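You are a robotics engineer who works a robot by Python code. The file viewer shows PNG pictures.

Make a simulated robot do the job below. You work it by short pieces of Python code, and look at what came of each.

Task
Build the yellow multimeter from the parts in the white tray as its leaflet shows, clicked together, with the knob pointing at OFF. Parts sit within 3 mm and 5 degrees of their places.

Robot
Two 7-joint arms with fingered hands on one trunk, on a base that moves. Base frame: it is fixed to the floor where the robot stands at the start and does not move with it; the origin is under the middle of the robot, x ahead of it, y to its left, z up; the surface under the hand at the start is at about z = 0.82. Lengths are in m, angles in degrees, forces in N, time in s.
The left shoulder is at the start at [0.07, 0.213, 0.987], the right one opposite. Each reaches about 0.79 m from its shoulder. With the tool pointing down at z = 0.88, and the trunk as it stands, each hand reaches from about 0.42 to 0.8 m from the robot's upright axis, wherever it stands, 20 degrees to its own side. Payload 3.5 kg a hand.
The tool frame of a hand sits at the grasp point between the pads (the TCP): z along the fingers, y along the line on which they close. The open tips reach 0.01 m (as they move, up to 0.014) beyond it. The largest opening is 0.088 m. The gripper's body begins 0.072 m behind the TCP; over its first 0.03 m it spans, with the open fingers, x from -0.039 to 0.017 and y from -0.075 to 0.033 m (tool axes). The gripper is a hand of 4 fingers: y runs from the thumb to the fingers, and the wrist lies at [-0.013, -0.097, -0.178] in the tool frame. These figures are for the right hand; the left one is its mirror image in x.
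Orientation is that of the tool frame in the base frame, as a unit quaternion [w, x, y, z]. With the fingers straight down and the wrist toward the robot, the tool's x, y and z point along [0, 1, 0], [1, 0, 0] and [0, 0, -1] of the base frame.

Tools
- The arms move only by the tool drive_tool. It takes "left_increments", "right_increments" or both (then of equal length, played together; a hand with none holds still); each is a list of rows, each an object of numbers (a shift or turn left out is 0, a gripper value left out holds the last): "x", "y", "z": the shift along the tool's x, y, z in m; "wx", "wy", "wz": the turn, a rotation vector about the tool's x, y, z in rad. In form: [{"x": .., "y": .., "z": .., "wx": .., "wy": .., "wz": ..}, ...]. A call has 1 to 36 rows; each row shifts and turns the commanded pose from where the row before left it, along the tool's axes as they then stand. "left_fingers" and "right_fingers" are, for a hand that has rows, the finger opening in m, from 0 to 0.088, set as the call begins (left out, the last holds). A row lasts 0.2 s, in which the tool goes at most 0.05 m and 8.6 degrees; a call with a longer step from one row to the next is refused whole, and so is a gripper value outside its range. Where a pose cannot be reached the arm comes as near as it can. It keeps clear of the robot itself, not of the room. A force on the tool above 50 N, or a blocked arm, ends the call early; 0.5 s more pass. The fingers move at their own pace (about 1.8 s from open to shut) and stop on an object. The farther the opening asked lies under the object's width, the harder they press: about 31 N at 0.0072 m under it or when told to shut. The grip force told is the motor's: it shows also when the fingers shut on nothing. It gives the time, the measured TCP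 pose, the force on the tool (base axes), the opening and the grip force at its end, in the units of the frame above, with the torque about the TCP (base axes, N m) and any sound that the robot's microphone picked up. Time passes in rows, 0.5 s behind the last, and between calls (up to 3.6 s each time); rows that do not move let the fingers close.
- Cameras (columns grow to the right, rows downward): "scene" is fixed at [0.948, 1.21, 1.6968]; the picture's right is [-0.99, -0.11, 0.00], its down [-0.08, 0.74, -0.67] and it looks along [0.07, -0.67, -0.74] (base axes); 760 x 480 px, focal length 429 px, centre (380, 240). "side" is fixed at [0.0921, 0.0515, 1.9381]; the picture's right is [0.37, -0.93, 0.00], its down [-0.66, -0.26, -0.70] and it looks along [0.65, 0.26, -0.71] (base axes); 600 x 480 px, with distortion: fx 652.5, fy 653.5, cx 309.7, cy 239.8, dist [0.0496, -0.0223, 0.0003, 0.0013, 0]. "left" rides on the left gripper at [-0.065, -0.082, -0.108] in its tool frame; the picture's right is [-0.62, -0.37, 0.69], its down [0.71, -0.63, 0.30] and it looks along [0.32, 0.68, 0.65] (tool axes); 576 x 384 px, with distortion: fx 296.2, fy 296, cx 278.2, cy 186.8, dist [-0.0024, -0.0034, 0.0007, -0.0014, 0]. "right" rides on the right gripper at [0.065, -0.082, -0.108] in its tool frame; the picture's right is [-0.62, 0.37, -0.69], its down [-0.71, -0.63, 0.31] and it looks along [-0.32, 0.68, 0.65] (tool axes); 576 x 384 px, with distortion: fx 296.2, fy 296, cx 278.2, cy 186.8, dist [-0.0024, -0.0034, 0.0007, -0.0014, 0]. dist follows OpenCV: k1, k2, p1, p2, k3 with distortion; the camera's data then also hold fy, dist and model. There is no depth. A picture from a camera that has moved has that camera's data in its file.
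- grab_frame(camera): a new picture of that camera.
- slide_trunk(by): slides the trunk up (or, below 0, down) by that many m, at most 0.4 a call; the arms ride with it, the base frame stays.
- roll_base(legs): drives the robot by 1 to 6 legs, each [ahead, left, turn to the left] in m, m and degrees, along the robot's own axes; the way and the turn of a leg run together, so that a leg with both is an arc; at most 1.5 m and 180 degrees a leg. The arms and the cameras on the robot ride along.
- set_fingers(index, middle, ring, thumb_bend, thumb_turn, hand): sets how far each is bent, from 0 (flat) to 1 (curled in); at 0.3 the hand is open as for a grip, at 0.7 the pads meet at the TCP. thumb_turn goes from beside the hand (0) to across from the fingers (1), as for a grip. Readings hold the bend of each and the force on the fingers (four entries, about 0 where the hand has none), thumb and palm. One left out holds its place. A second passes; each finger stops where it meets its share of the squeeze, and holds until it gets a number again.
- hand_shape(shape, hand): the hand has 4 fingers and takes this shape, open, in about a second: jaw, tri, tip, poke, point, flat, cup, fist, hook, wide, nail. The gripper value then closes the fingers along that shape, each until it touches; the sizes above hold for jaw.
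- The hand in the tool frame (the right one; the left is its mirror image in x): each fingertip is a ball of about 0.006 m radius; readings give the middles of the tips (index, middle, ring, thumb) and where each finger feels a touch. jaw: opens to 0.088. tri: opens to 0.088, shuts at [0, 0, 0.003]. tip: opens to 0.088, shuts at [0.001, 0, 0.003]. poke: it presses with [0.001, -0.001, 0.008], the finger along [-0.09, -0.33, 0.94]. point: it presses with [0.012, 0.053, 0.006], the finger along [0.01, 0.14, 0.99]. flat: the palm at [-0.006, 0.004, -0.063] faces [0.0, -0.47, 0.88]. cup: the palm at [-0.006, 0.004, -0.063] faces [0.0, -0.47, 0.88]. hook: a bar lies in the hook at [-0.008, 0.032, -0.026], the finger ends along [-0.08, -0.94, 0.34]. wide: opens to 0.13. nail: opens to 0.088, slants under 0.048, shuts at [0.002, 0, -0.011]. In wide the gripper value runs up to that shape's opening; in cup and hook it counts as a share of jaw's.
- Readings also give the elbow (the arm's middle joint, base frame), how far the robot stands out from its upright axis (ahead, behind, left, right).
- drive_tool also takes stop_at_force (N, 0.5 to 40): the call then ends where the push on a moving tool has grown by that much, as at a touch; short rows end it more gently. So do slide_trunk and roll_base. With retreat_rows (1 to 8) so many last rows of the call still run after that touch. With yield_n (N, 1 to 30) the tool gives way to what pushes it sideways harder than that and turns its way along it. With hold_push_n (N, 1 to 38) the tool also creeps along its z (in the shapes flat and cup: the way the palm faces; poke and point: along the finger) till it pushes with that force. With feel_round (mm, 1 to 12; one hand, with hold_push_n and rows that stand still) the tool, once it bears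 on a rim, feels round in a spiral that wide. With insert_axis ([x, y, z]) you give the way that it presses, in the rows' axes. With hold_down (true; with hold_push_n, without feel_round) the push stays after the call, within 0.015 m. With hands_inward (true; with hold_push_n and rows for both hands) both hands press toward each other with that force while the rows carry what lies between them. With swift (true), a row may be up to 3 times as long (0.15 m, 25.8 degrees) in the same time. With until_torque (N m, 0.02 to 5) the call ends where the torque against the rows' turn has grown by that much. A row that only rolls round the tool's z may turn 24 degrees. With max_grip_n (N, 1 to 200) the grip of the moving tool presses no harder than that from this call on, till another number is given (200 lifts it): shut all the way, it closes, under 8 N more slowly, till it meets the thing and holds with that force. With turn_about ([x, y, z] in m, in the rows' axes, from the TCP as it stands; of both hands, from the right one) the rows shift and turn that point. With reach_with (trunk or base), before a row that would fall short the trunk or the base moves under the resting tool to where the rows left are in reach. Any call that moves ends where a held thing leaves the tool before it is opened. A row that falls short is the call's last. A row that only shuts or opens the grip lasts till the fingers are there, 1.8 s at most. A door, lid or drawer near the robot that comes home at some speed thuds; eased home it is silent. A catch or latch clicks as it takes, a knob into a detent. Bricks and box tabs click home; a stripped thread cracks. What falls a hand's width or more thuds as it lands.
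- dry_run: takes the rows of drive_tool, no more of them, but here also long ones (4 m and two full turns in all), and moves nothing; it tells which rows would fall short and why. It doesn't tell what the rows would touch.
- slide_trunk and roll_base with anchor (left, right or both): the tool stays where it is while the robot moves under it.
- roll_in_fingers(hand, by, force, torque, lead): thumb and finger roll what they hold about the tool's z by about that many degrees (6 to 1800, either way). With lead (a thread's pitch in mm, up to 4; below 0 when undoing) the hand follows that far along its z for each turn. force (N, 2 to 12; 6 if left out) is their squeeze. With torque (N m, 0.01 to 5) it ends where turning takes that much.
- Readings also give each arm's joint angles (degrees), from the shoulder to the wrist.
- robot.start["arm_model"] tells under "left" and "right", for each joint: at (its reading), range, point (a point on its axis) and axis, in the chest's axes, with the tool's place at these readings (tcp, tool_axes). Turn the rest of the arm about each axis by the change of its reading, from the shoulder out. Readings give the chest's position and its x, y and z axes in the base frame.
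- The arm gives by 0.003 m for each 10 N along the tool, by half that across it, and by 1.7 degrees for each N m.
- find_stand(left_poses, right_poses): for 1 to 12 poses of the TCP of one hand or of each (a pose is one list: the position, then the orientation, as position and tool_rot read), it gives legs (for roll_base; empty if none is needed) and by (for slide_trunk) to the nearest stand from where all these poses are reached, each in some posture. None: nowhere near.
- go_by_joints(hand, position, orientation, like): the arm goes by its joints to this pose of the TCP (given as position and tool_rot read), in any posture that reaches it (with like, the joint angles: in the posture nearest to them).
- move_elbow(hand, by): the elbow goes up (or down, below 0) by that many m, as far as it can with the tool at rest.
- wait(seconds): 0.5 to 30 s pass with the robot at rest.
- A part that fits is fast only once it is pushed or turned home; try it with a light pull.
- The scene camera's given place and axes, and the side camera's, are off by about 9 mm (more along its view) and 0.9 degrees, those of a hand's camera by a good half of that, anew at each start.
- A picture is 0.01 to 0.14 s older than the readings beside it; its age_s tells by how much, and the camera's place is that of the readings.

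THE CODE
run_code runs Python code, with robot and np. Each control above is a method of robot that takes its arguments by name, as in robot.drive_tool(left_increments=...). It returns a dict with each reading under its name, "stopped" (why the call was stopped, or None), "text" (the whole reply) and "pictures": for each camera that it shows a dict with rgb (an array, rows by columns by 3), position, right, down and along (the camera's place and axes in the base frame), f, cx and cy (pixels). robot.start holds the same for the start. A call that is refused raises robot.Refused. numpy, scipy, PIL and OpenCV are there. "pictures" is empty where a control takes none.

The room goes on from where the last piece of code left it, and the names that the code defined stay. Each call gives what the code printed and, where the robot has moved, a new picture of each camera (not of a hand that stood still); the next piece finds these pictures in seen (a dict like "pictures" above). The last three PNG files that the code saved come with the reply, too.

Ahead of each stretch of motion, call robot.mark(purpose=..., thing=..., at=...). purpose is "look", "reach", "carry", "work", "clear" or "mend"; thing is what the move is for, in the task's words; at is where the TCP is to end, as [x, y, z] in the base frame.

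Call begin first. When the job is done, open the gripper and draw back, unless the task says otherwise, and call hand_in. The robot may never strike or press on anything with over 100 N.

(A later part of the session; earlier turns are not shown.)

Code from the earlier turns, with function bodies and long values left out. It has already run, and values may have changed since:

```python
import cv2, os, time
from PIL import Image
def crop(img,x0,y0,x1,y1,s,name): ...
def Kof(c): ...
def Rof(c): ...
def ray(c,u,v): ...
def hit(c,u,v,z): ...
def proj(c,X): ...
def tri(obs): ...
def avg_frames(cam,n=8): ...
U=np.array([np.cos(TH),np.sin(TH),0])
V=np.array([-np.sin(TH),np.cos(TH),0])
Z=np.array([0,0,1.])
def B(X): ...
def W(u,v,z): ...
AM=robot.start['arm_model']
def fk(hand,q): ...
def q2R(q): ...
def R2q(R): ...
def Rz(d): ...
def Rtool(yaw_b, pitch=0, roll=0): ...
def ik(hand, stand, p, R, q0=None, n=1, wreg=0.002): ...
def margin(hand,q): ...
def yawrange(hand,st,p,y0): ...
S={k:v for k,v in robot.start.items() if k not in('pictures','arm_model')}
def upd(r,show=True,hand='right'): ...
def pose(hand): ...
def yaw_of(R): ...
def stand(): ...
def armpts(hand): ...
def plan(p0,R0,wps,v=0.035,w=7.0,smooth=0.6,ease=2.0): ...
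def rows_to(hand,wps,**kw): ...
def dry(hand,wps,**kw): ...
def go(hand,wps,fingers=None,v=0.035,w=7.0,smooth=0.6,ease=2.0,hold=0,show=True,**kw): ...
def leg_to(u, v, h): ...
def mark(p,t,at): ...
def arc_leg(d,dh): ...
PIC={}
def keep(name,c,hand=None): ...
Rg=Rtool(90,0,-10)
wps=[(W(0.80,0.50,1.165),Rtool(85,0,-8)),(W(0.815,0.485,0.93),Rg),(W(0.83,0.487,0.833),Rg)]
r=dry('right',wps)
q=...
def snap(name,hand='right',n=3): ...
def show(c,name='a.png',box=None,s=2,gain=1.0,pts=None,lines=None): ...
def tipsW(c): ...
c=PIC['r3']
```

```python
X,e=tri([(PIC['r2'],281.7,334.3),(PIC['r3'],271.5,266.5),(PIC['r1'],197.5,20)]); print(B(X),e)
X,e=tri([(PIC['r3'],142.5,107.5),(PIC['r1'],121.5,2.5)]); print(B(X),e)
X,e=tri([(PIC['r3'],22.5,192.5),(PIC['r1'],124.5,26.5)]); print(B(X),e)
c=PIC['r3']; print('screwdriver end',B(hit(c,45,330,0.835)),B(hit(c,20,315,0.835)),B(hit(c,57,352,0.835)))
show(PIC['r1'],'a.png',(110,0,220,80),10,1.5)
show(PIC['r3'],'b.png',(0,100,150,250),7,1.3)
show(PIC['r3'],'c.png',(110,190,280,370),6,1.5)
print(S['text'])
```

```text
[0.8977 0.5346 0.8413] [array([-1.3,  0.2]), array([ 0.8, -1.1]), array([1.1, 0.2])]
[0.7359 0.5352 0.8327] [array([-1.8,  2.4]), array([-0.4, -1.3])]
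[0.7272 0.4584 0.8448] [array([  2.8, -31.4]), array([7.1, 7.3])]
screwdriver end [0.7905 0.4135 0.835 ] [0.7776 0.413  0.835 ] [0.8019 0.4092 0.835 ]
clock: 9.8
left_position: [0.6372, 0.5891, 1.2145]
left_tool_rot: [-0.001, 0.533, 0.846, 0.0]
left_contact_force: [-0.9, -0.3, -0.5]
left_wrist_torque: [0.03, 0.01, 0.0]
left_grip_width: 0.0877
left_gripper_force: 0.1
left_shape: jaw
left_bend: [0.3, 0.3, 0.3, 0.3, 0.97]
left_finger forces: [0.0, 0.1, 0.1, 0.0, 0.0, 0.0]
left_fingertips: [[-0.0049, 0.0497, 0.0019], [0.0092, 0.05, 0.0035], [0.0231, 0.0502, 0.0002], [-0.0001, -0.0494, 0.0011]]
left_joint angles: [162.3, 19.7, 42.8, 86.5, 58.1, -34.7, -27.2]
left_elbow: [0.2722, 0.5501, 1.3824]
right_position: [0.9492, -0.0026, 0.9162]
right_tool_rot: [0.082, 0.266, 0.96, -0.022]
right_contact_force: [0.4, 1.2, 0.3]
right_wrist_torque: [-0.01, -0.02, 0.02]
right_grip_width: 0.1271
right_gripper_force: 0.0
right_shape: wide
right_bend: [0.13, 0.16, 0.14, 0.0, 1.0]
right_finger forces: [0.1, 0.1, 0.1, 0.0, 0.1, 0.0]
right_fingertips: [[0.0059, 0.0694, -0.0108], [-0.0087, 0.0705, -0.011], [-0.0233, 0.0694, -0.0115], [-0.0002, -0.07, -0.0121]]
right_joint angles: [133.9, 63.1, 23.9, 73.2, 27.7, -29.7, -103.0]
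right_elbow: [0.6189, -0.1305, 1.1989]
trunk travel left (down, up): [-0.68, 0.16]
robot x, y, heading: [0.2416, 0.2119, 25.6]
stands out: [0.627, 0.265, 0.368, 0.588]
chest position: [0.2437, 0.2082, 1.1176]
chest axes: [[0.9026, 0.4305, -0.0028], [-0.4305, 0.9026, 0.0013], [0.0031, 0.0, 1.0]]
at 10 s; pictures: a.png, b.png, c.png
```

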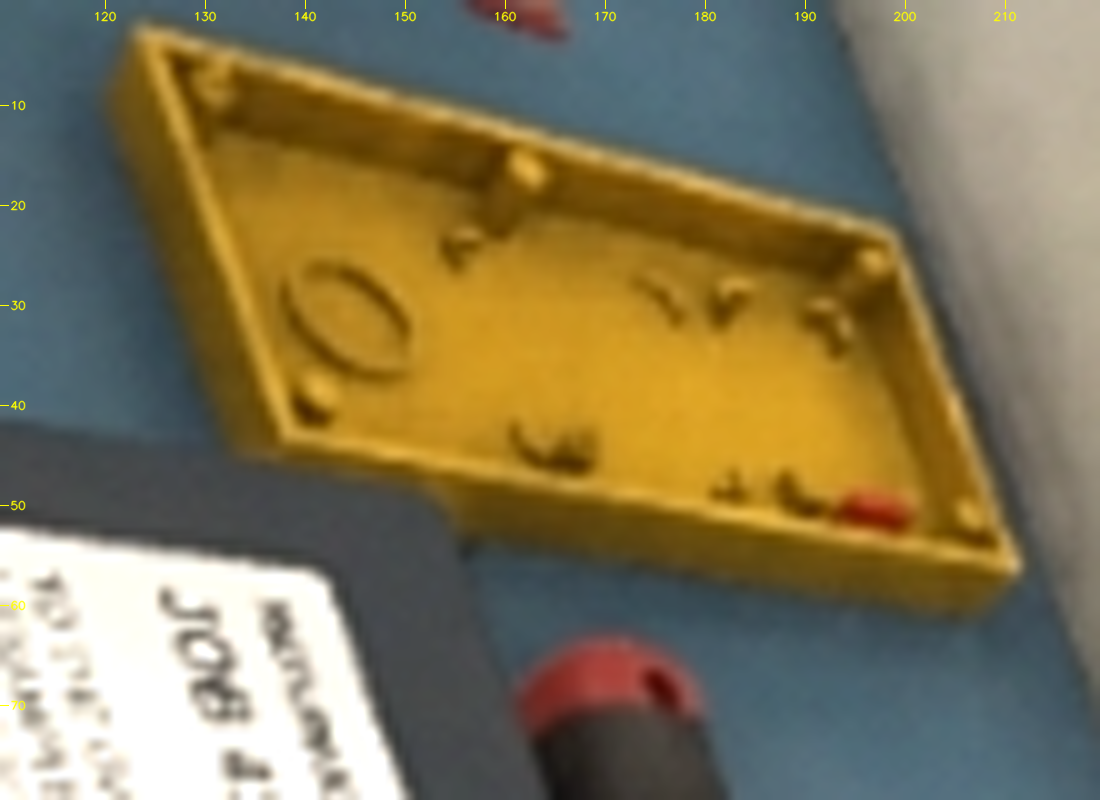

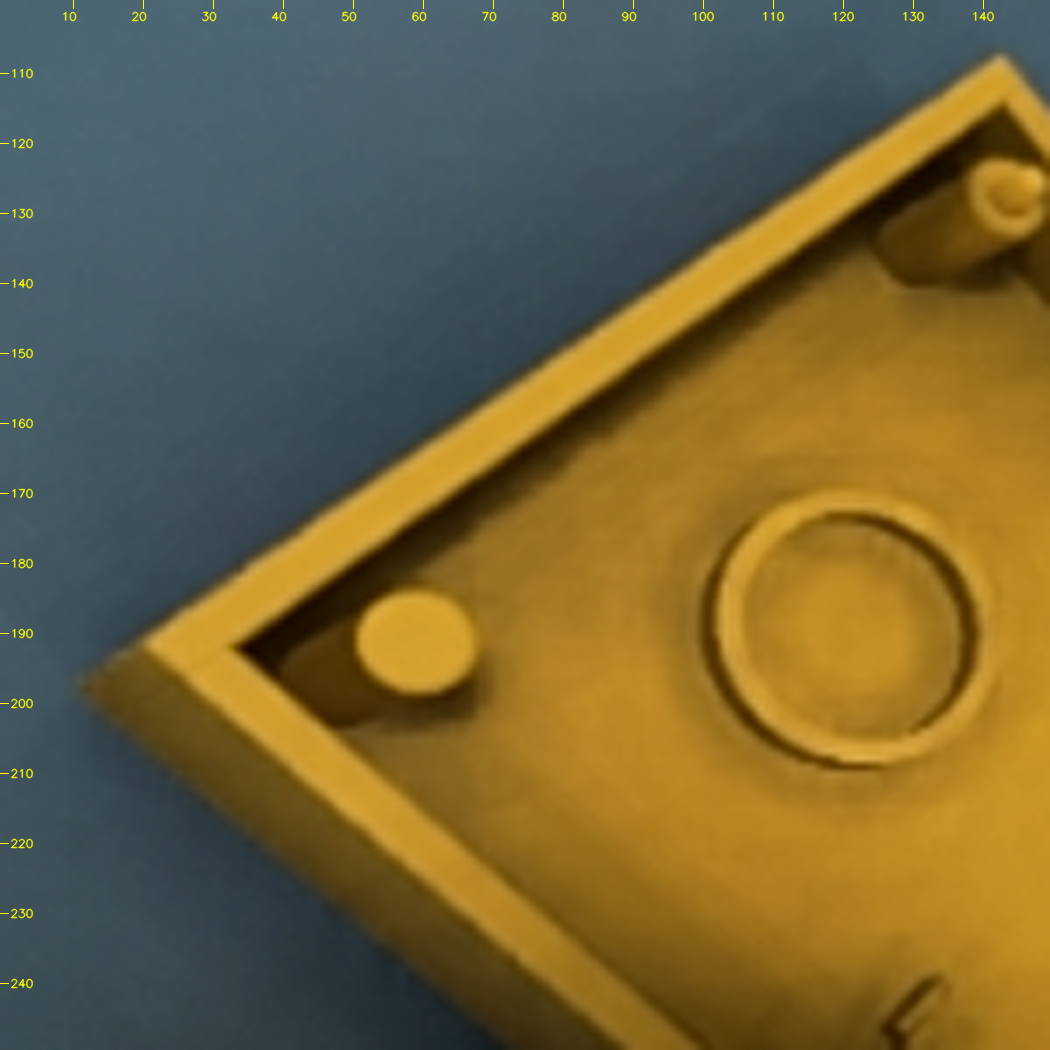

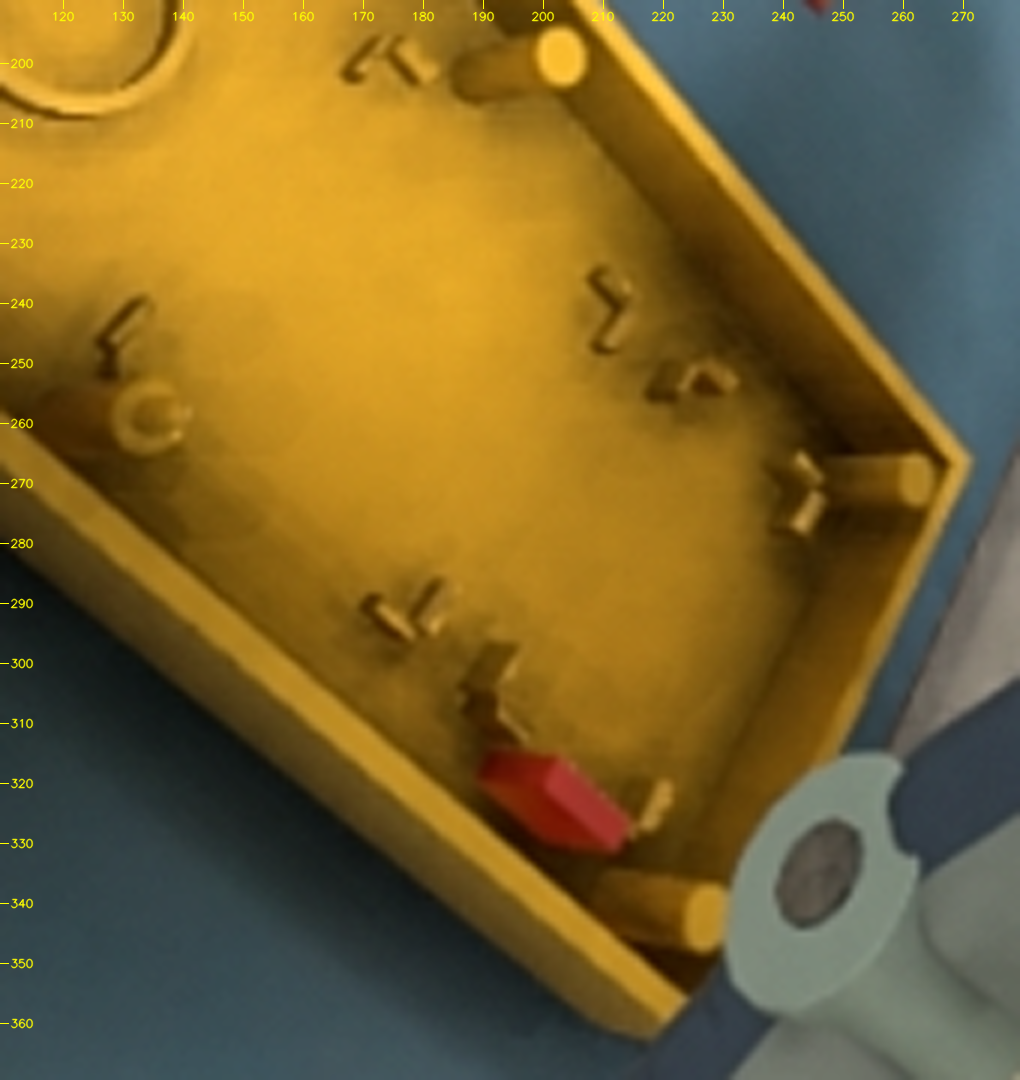

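```python
Rg=Rtool(91,0,-10)
mark('reach','yellow back shell',W(0.814,0.4915,0.8335))
go('right',[(W(0.814,0.4915,0.8335),Rg)],fingers=0.108,v=0.02)
print(S['right_fingertips'])
c=snap('r4'); show(c,s=2.5,gain=1.3)
print(c['tR'].T@(np.array(c['position'])-c['tp']))
```

```text
t 12.7 stop None | right B [0.8123 0.4905 0.8382] yaw 90.9 F [0.5, -0.7, 0.7] w 0.1081 gf 0.0
    right joints allow a turn about the tool's z of: [150.0, -50.0]
[[0.0048, 0.0583, -0.0048], [-0.0097, 0.06, -0.0015], [-0.0224, 0.0605, -0.0062], [0.0001, -0.0602, -0.0037]]
[ 0.0644 -0.083  -0.1078]
at 13 s; pictures: scene, right, side, a.png
```

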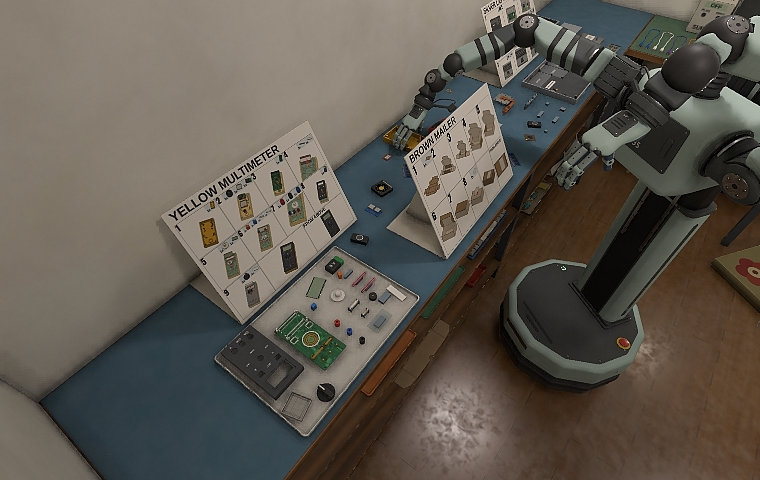

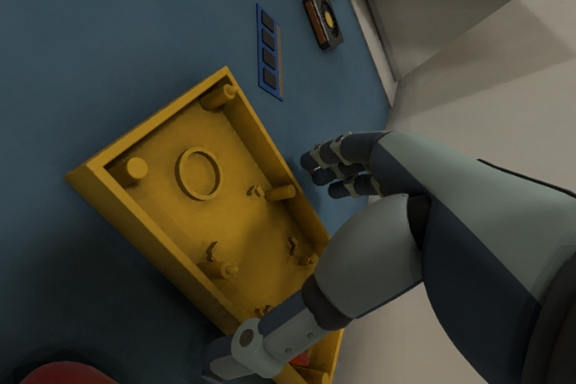

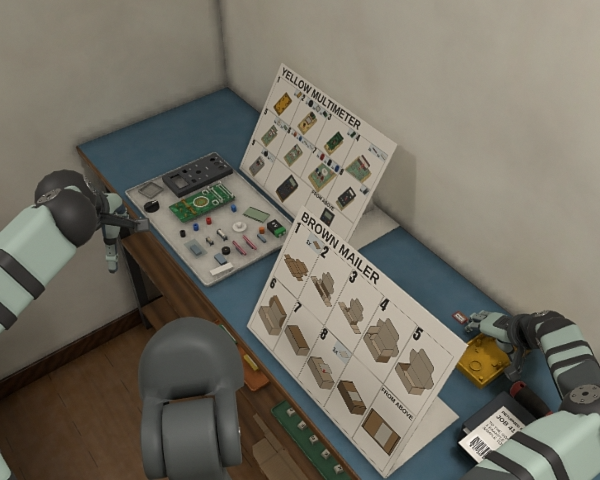

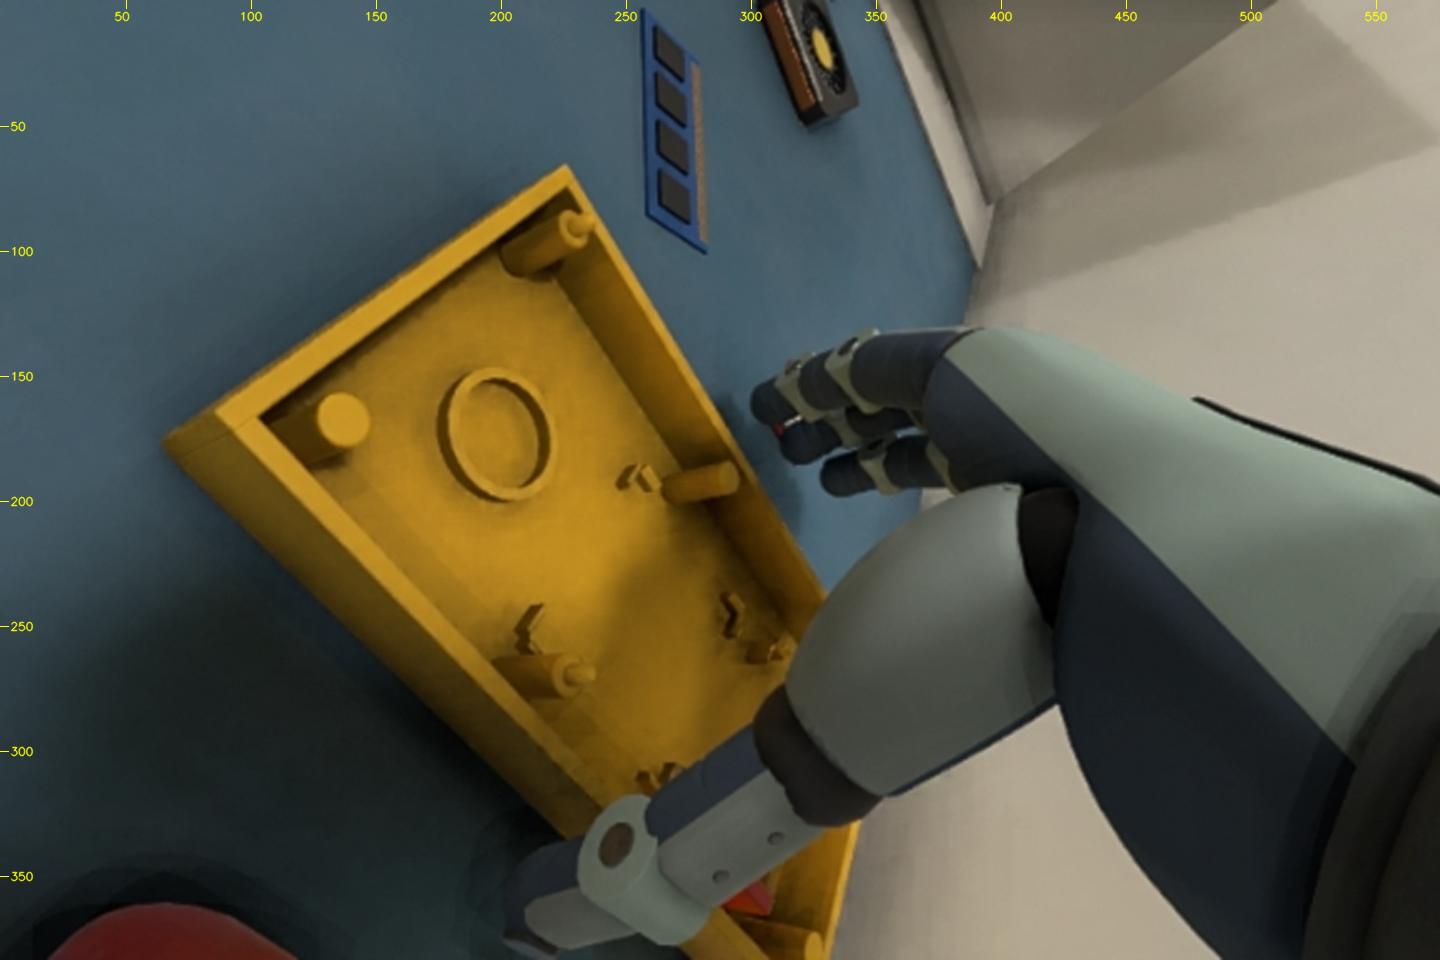

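```python
for p,q in [((142.5,107.3),(226,65)),((20.5,191.7),(85.5,163.5)),((11,197.5),(64.5,176)),((59.3,191.3),(137,167.5)),((203,199),(291,191.5))]:
    X,e=tri([(PIC['r3'],*p),(PIC['r4'],*q)]); print(B(X),e)
p,R=pose('right')
d=R.T@(np.array([0,0,-0.004])+0.001*U+0.001*V)
mark('reach','yellow back shell',p+R@d)
upd(robot.drive_tool(right_increments=[dict(x=d[0]/2,y=d[1]/2,z=d[2]/2)]*2+[{}]*3,right_fingers=0.07,max_grip_n=14))
print(S['right_fingertips'],S['right_finger forces'])
```

```text
[0.7348 0.5325 0.8396] [array([-0.4, -0.6]), array([0.4, 0.9])]
[0.7361 0.4499 0.8371] [array([-0.9, -1.1]), array([1.2, 1.8])]
[0.7361 0.4501 0.8192] [array([-0.6, -0.8]), array([0.8, 1.2])]
[0.7459 0.4612 0.838 ] [array([-0.4, -0.8]), array([0.5, 1.3])]
[0.8078 0.5235 0.8398] [array([0. , 0.1]), array([-0. , -0.1])]
t 14.2 stop None | right B [0.8135 0.4921 0.8356] yaw 90.9 F [0.2, -0.5, 3.1] w 0.0775 gf 14.0
    right joints allow a turn about the tool's z of: [140.0, -50.0]
[[0.0053, 0.0457, 0.0028], [-0.0093, 0.0439, 0.0025], [-0.0228, 0.0452, -0.0008], [0.0002, -0.0486, 0.0018]] [10.5, 4.3, 2.0, 0.1, 18.5, 0.1]
at 14 s; pictures: scene, right, side
```

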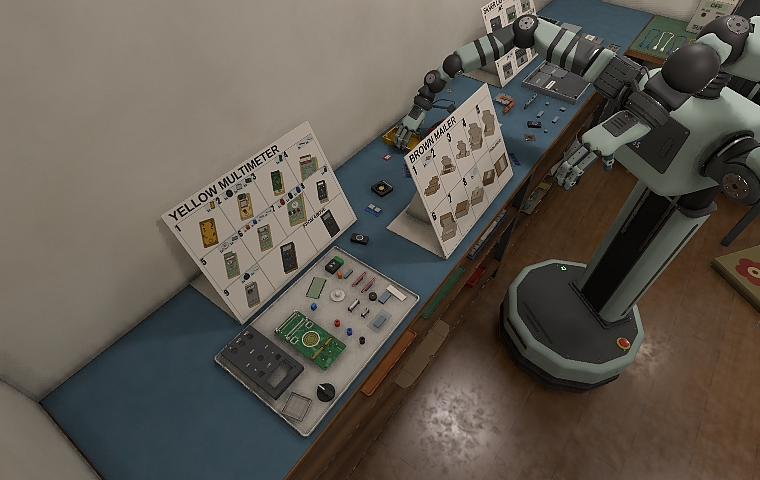

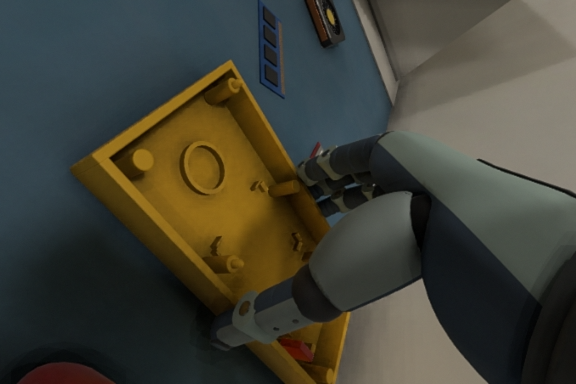

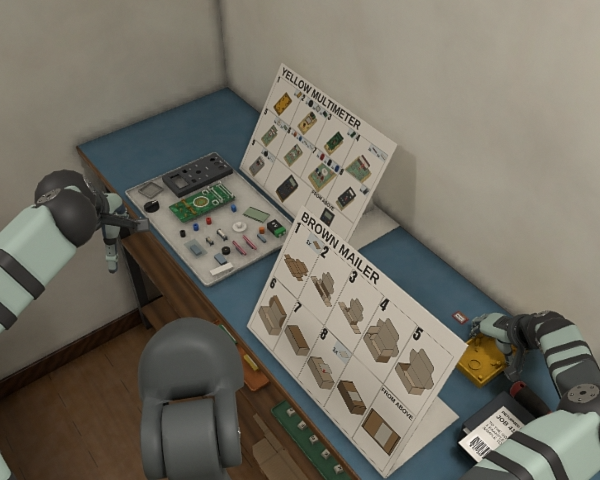

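```python
c=snap('r5')
mark('carry','yellow back shell',W(0.58,1.49,0.835))
p,R=pose('right')
go('right',[(p+0.05*Z-0.005*U,R)],v=0.015)
print(S['right_fingertips'],S['right_finger forces'])
c=snap('r6'); show(c,s=2.5,gain=1.3)
```

```text
t 15.8 stop None | right B [0.808  0.4922 0.8823] yaw 90.9 F [-0.7, 0.6, -1.6] w 0.0775 gf 14.2
    right joints allow a turn about the tool's z of: [150.0, -60.0]
[[0.0053, 0.0457, 0.0028], [-0.0083, 0.0449, 0.0032], [-0.0228, 0.0452, -0.0008], [-0.0008, -0.0478, 0.0021]] [10.6, 4.0, 2.4, 0.1, 16.4, 0.1]
at 16 s; pictures: scene, right, side, a.png
```

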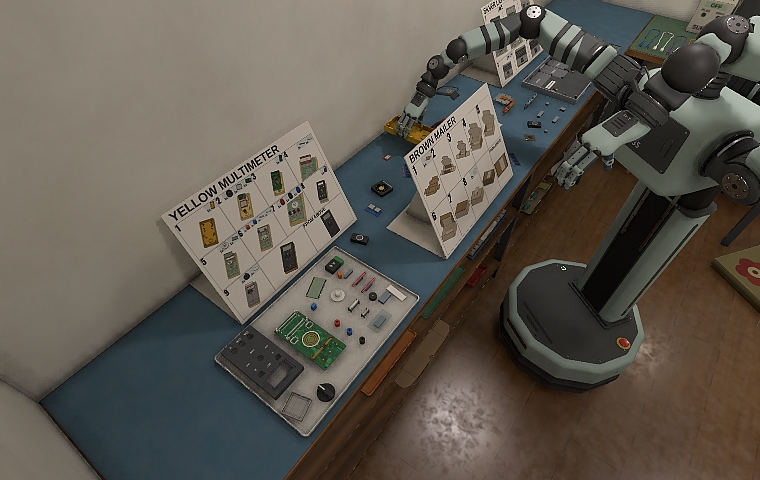

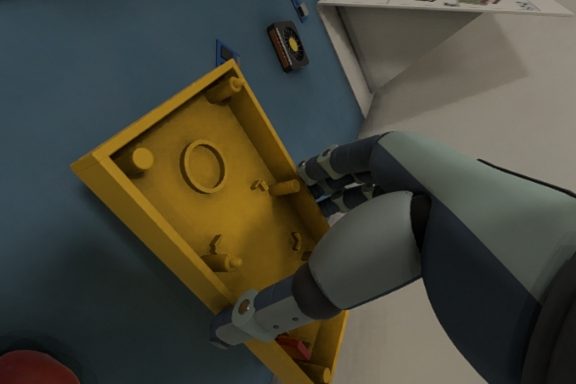

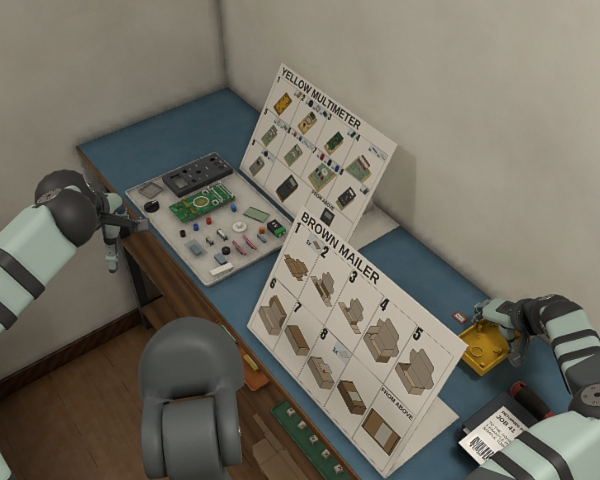

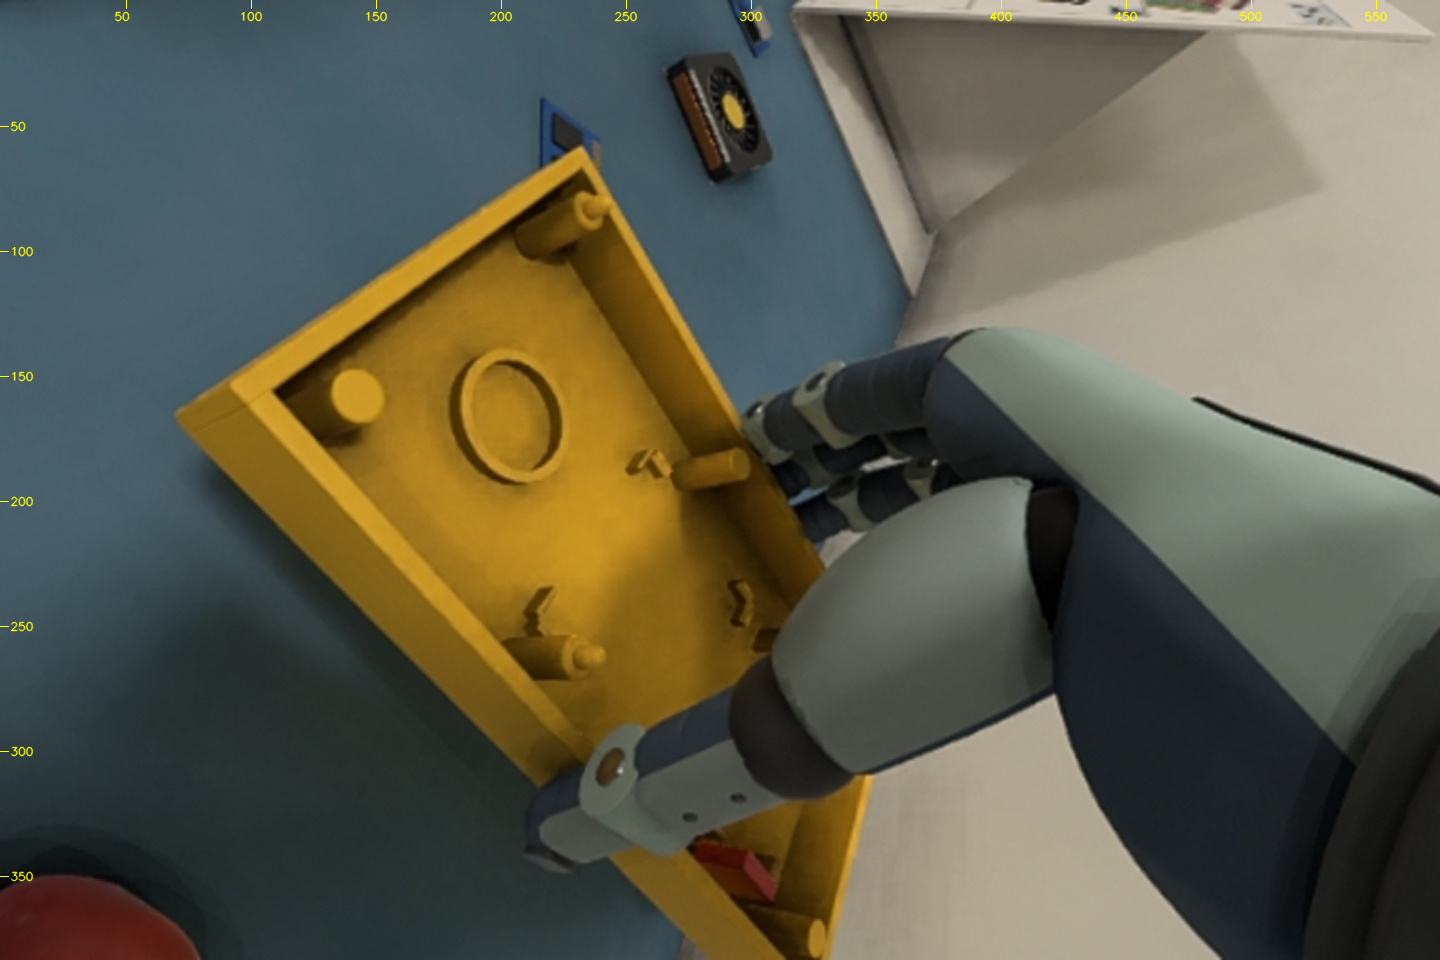

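```python
_AM={h:(np.array(AM[h]['point']),np.array([np.array(a)/np.linalg.norm(a) for a in AM[h]['axis']]),np.array(AM[h]['at'])) for h in AM}
def fk(hand,q):
    Pp,A,at=_AM[hand]; m=AM[hand]; R=np.eye(3); t=np.zeros(3); pts=[]
    for i in range(7):
        p=Pp[i]; pts.append(R@p+t)
        Ri=cv2.Rodrigues(A[i]*np.radians(q[i]-at[i]))[0]
        t=t+R@(p-Ri@p); R=R@Ri
    return R@np.array(m['tcp'])+t, R@np.array(m['tool_axes']).T, np.array(pts)
c=PIC['l2']; print('bench left corners',[B(hit(c,u,v,0.819)) for u,v in [(226,149),(268,23)]],'edge',[B(hit(c,u,v,0.819)) for u,v in [(420,162),(570,170)]])
print('tray',[B(hit(c,u,v,0.828)) for u,v in [(272,147),(413,151),(448,19),(298,58)]])
print('skirting',[B(hit(c,u,v,0.0)) for u,v in [(347,205),(318,300)]])
show(c,'a.png',(200,0,576,230),4,1.3)
q0=np.array([130,40,30,90,40,-25,-40.])
for st in [(0.10,1.27,15,1.118),(0.10,1.27,15,1.2),(0.11,1.25,22,1.2)]:
    print(st)
    for nm,p,y in [('b0',W(.62,1.51,.85),25),('b1',W(.50,1.45,.85),25),('b90',W(.56,1.48,.85),115),('batt',W(.70,1.04,.84),0),('dif',W(.51,1.02,.83),80),('win',W(.50,1.12,.83),0),('buz',W(.555,1.06,.83),0),('pcb',W(.61,1.23,.83),90),('sh',W(.52,1.36,.83),25)]:
        q,e,ea,pts=ik('right',st,p,Rtool(y),q0); print('  ',nm,q.round(0),round(e,4),'margin',round(margin('right',q)),'elbow',pts[3].round(2))
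for q in [[0,8,0,25,0,0,0],[-10,8,0,45,0,0,0],[-20,6,0,70,0,0,0],[-20,6,0,70,0,-30,0]]:
    t,R,pts=fk('left',np.array(q,float)); print(q,t,pts[3],pts[5],R.T.round(2).tolist())
```

```text
bench left corners [array([0.4278, 1.6268, 0.819 ]), array([0.9254, 1.6447, 0.819 ])] edge [array([0.4278, 0.9637, 0.819 ]), array([0.431 , 0.7705, 0.819 ])]
tray [array([0.4395, 1.3732, 0.828 ]), array([0.4445, 0.9771, 0.828 ]), array([0.715, 0.98 , 0.828]), array([0.7206, 1.3909, 0.828 ])]
skirting [array([0.4427, 1.6629, 0.    ]), array([-0.0751,  1.6655,  0.    ])]
(0.1, 1.27, 15, 1.118)
   b0 [ 98.  -9.  70.  66.  58.  18. -24.] 0.0 margin 14 elbow [0.48 1.23 1.15]
   b1 [114.  -9.  61. 106.  62.  22.  15.] 0.0 margin 14 elbow [0.46 1.22 1.22]
   b90 [ 102.    3.   56.   70.   22.  -36. -101.] 0.0 margin 26 elbow [0.5  1.17 1.16]
   batt [113.  65.  49. 104.  45.  23. -43.] 0.0 margin 39 elbow [0.42 0.87 1.16]
   dif [ 134.   30.  -43.  118.  -51.  -21. -102.] 0.0 margin 26 elbow [0.45 0.97 1.27]
   win [131.  20.  10. 144.  31.  45.  16.] 0.0165 margin 0 elbow [0.46 1.05 1.28]
   buz [124.  76.  38. 137.  57.  42. -25.] 0.0 margin 7 elbow [0.38 0.83 1.15]
   pcb [116.  42.  34. 100.  12. -23. -99.] 0.0 margin 44 elbow [0.48 0.96 1.2 ]
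   sh [114.   5.  52. 121.  55.  32.  11.] 0.0 margin 23 elbow [0.49 1.15 1.23]
(0.1, 1.27, 15, 1.2)
   b0 [ 76.  -6.  87.  58.  54.  39. -49.] 0.0 margin 17 elbow [0.48 1.21 1.13]
   b1 [95. -8. 61. 98. 63. 36.  6.] 0.0 margin 15 elbow [0.48 1.22 1.21]
   b90 [  92.   -0.   52.   62.   18.  -34. -105.] 0.0 margin 23 elbow [0.5  1.18 1.19]
   batt [ 99.  62.  49.  97.  30.  27. -47.] 0.0 margin 47 elbow [0.44 0.88 1.21]
   dif [ 119.   40.  -30.  109.  -44.  -16. -107.] 0.0 margin 35 elbow [0.47 0.94 1.28]
   win [108.  28.  20. 137.  41.  62.  16.] 0.0 margin 7 elbow [0.51 1.02 1.26]
   buz [ 92.  76.  51. 128.  30.  51. -48.] 0.0 margin 16 elbow [0.38 0.83 1.19]
   pcb [108.  25.  12.  92. -19. -18. -90.] 0.0 margin 48 elbow [0.51 1.03 1.26]
   sh [ 96.   7.  52. 112.  53.  44.   0.] 0.0 margin 30 elbow [0.51 1.15 1.21]
(0.11, 1.25, 22, 1.2)
   b0 [ 83.  -2.  76.  65.  56.  34. -31.] 0.0 margin 21 elbow [0.51 1.22 1.16]
   b1 [ 99.  -8.  56. 101.  64.  34.  17.] 0.0 margin 15 elbow [0.49 1.25 1.23]
   b90 [  94.    7.   51.   71.   16.  -28. -101.] 0.0 margin 30 elbow [0.53 1.18 1.2 ]
   batt [ 98.  74.  51. 105.  33.  33. -48.] 0.0 margin 39 elbow [0.45 0.86 1.2 ]
   dif [  70.  101.   73.  117.   30.  -15. -136.] 0.0 margin 27 elbow [0.34 0.79 1.2 ]
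   win [102.   2.  10. 142.  59.  65.  68.] 0.0001 margin 2 elbow [0.53 1.18 1.23]
   buz [ 90.  86.  49. 134.  27.  57. -50.] 0.0 margin 10 elbow [0.4  0.82 1.18]
   pcb [112.  28.   3. 100. -25. -11. -88.] 0.0 margin 44 elbow [0.54 1.05 1.27]
   sh [100.   5.  47. 116.  56.  44.  15.] 0.0 margin 28 elbow [0.53 1.19 1.23]
[0, 8, 0, 25, 0, 0, 0] [-0.1691  0.3039 -0.7375] [ 0.0393  0.2542 -0.292 ] [-0.058   0.2929 -0.5681] [[-0.0, 0.99, 0.14], [0.47, 0.12, -0.87], [-0.88, 0.07, -0.47]]
[-10, 8, 0, 45, 0, 0, 0] [-0.4153  0.2902 -0.565 ] [-0.0111  0.2542 -0.2827] [-0.2343  0.2859 -0.4733] [[0.02, 0.99, 0.14], [-0.03, 0.14, -0.99], [-1.0, 0.02, 0.03]]
[-20, 6, 0, 70, 0, 0, 0] [-0.5537  0.249  -0.2669] [-0.0594  0.244  -0.2659] [-0.353   0.2573 -0.295 ] [[0.04, 0.99, 0.1], [-0.6, 0.1, -0.8], [-0.8, -0.03, 0.6]]
[-20, 6, 0, 70, 0, -30, 0] [-0.5125  0.2381 -0.1711] [-0.0594  0.244  -0.2659] [-0.353   0.2573 -0.295 ] [[0.04, 0.99, 0.1], [-0.92, 0.07, -0.39], [-0.39, -0.08, 0.92]]
at 16 s; pictures: a.png
```

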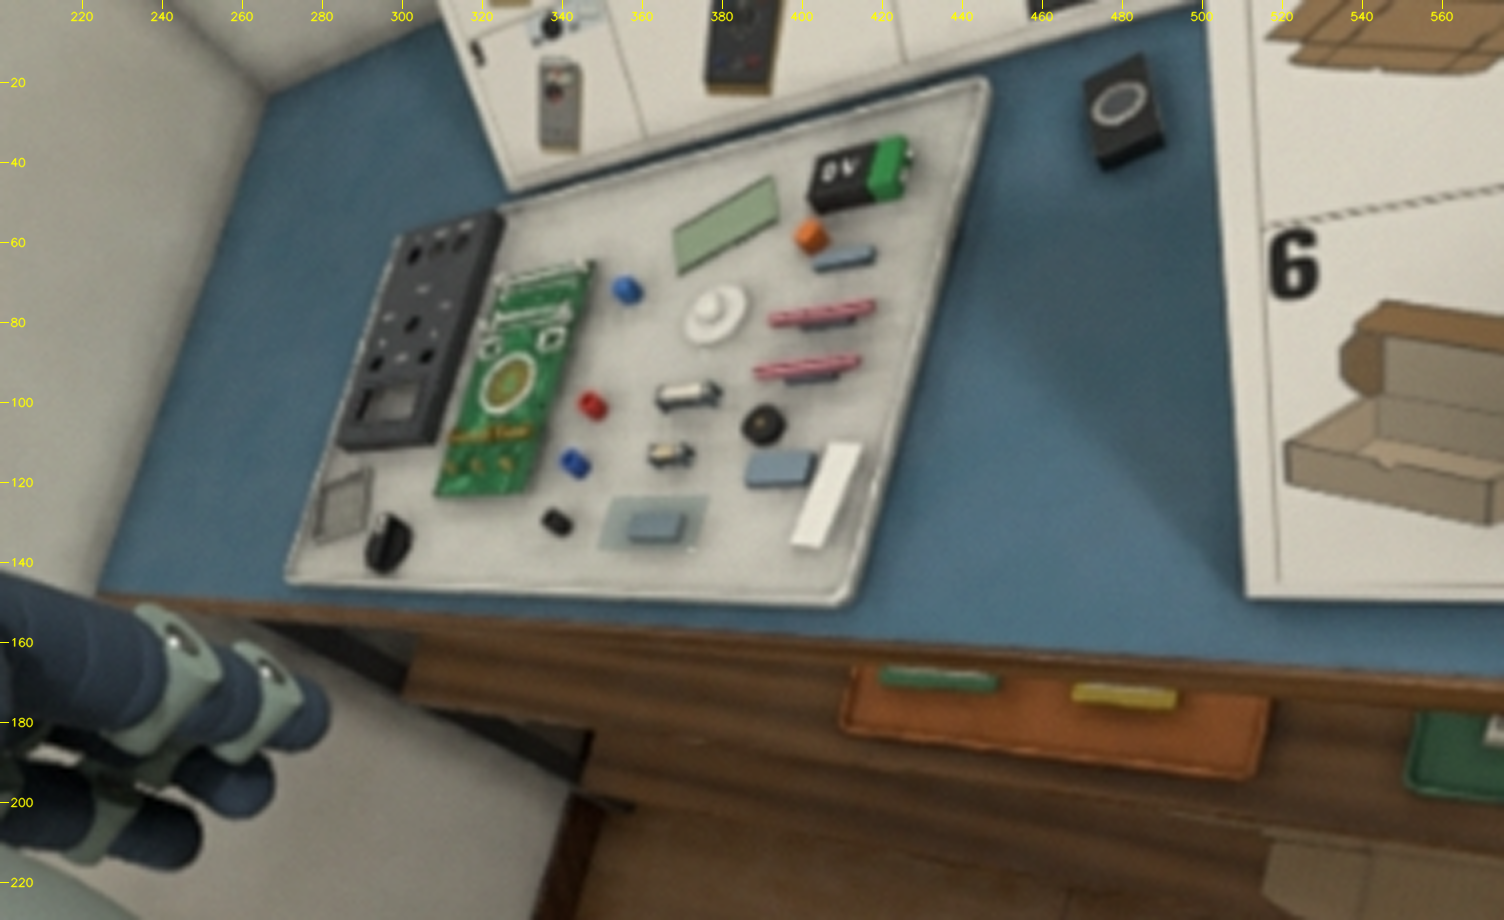

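```python
for q in [[25,4,0,25,0,0,0],[30,3,0,35,0,0,0],[35,3,0,40,0,10,0]]:
    t,R,pts=fk('left',np.array(q,float)); print(q,t,pts[3],pts[5],R.T.round(2).tolist(),'cam',t+R@np.array([-0.065,-0.082,-0.108]))
FS=(0.08,1.26,15.)
def local_to_now(u,v,z,st_from):
    d=Rz(-st_from[2])[:2,:2]@np.array([u-st_from[0],v-st_from[1]]); s=stand()
    e=Rz(s[2])[:2,:2]@d; return W(s[0]+e[0],s[1]+e[1],z), s[2]-st_from[2]
pc,dy=local_to_now(0.535,1.475,1.10,FS); print(B(pc),dy)
wps=[(W(0.795,0.492,1.0),Rg),(W(0.78,0.495,1.16),Rg),(W(0.52,0.62,1.17),Rtool(120,0,-10)),(pc,Rtool(111+dy,0,-10))]
rows=rows_to('right',wps); print(len(rows))
r=dry('right',wps)
```

```text
[25, 4, 0, 25, 0, 0, 0] [ 0.1668  0.2522 -0.7724] [ 0.1663  0.2337 -0.2784] [ 0.1957  0.2531 -0.5717] [[-0.03, 1.0, 0.06], [0.8, 0.06, -0.6], [-0.6, 0.03, -0.8]] cam [ 0.168   0.1788 -0.6412]
[30, 3, 0, 35, 0, 0, 0] [ 0.1479  0.237  -0.7615] [ 0.1904  0.2286 -0.269 ] [ 0.1942  0.2419 -0.564 ] [[-0.03, 1.0, 0.04], [0.74, 0.05, -0.67], [-0.67, 0.02, -0.74]] cam [ 0.1607  0.1663 -0.6294]
[35, 3, 0, 40, 0, 10, 0] [ 0.2059  0.2369 -0.7548] [ 0.2134  0.2286 -0.2573] [ 0.2172  0.2412 -0.5523] [[-0.03, 1.0, 0.04], [0.85, 0.05, -0.53], [-0.53, 0.02, -0.85]] cam [ 0.1953  0.1659 -0.6227]
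[0.2968 0.7684 1.1   ] 41.5
27
every row is in reach
right fingertips at the last pose, as now bent (base frame): [[0.621, 0.543, 1.093], [0.632, 0.55, 1.096], [0.644, 0.557, 1.101], [0.673, 0.466, 1.096]]
at 16 s; pictures: scene, side
```

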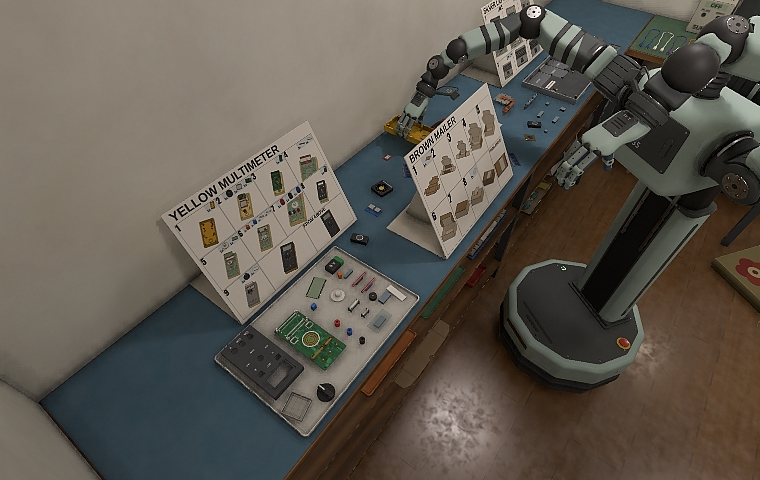

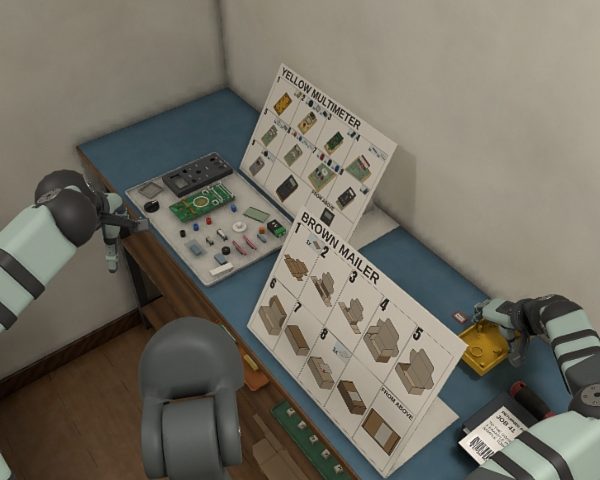

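```python
mark('carry','yellow back shell',W(0.535,1.475,0.835))
upd(robot.slide_trunk(by=0.085))
qL=[42,4,0,50,0,12,0]
t,R,pts=fk('left',np.array(qL,float)); A=np.array(S['chest axes']).T
pL=A@t+np.array(S['chest position']); print(B(pL))
mark('clear','left arm, to keep it off the side wall',pL)
upd(robot.go_by_joints(hand='left',position=[float(x) for x in pL],orientation=R2q(A@R),like=qL),hand='left')
print(S['left_joint angles'],S['stands out'])
mark('carry','yellow back shell',W(0.535,1.475,0.835))
wps=[(W(0.795,0.492,1.03),Rg),(W(0.78,0.495,1.165),Rg),(W(0.52,0.62,1.17),Rtool(120,0,-10)),(pc,Rtool(111+dy,0,-10))]
r=dry('right',wps)
if 'every row is in reach' in r['text']:
    go('right',wps)
    print(armpts('right'),S['right_joint angles'],S['stands out'],S['right_finger forces'])
```

```text
t 17.4 stop None | right B [0.8091 0.4932 0.967 ] yaw 90.9 F [0.9, 0.2, -0.9] w 0.0778 gf 14.1
[0.0157 0.6194 0.4659]
t 21.8 stop None | left B [0.0164 0.6198 0.4654] yaw 60.0 F [0.2, -1.0, -0.5] w 0.0878 gf 0.0
[41.8, 4.1, 0.7, 49.7, 0.5, 12.1, -0.6] [0.614, 0.265, 0.288, 0.579]
every row is in reach
right fingertips at the last pose, as now bent (base frame): [[0.619, 0.542, 1.092], [0.631, 0.55, 1.093], [0.642, 0.557, 1.1], [0.673, 0.466, 1.095]]
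t 27.8 stop None | right B [0.2931 0.7663 1.097 ] yaw 152.5 F [0.0, 1.0, -1.4] w 0.0779 gf 14.4
    right joints allow a turn about the tool's z of: [100.0, -70.0]
[[0.2579 0.2814 1.2018]
 [0.3141 0.2441 1.2018]
 [0.3626 0.2968 1.2537]
 [0.4616 0.443  1.3649]
 [0.3801 0.6452 1.3156]
 [0.3678 0.7046 1.2763]
 [0.3423 0.7263 1.2327]] [126.3, 7.3, 59.0, 85.3, 21.1, -33.3, -85.8] [0.536, 0.265, 0.288, 0.295] [8.8, 4.3, 2.1, 0.1, 14.6, 0.1]
at 28 s; pictures: scene, right, left, side
```

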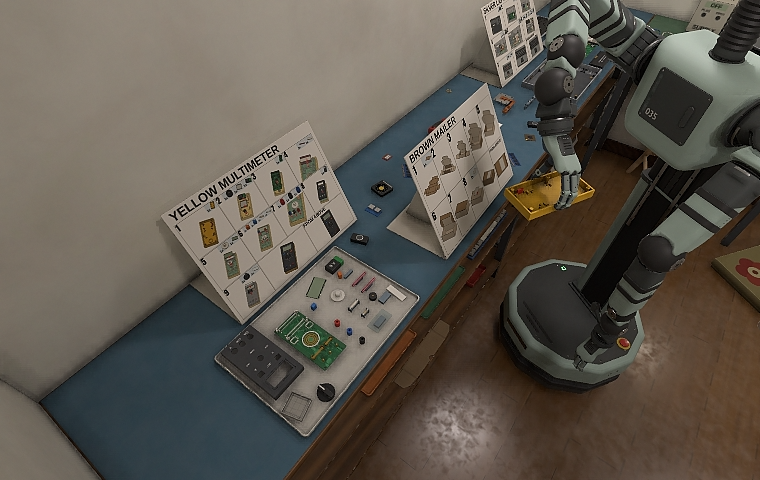

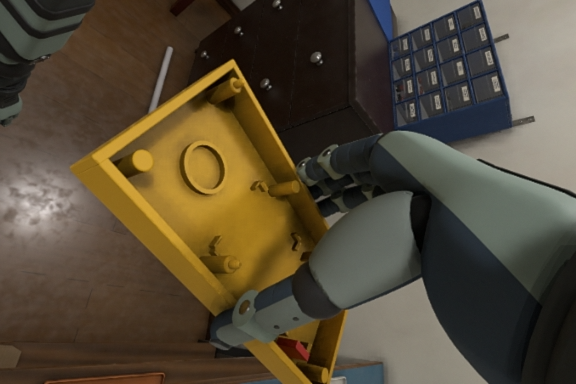

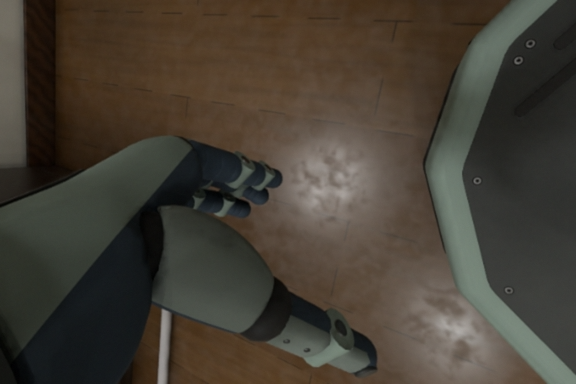

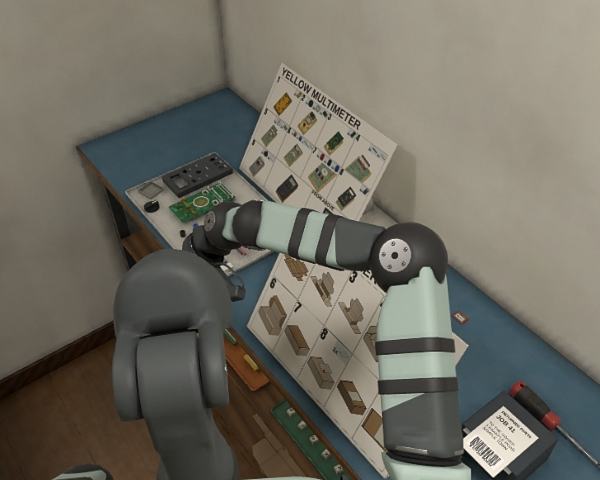

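```python
cr=snap('r7'); cl=snap('l3','left')
show(cr,'a.png',s=2.5,gain=2.0); show(cl,'b.png',s=2.5,gain=2.0)
print('rod',[B(hit(cr,u,v,0.01)) for u,v in [(170,49),(153,112)]],[B(hit(cl,u,v,0.01)) for u,v in [(166,312),(161,383)]])
print('skirt',[B(hit(cl,u,v,0.0)) for u,v in [(55,5),(55,160)]])
print('dresser',[B(hit(cl,u,v,0.0)) for u,v in [(58,168),(132,360)]],[B(hit(cr,u,v,0.0)) for u,v in [(200,42),(188,78)]])
print('base',[B(hit(cl,u,v,0.2)) for u,v in [(425,166),(470,43),(458,292)]], stand())
```

```text
rod [array([-0.8386,  1.0934,  0.01  ]), array([-0.462,  1.114,  0.01 ])] [array([-0.5025,  1.1041,  0.01  ]), array([-0.7467,  1.0986,  0.01  ])]
skirt [array([0.3136, 1.6509, 0.    ]), array([-0.166 ,  1.6466,  0.    ])]
dresser [array([-0.1901,  1.6299,  0.    ]), array([-0.7445,  1.2352,  0.    ])] [array([-1.039 ,  1.2368,  0.    ]), array([-0.7664,  1.23  ,  0.    ])]
base [array([0.0512, 0.557 , 0.2   ]), array([0.1915, 0.5448, 0.2   ]), array([-0.0904,  0.4855,  0.2   ])] (np.float64(0.09848908991170631), np.float64(0.3058955200200942), np.float64(56.5), 1.2015)
at 28 s; pictures: a.png, b.png
```

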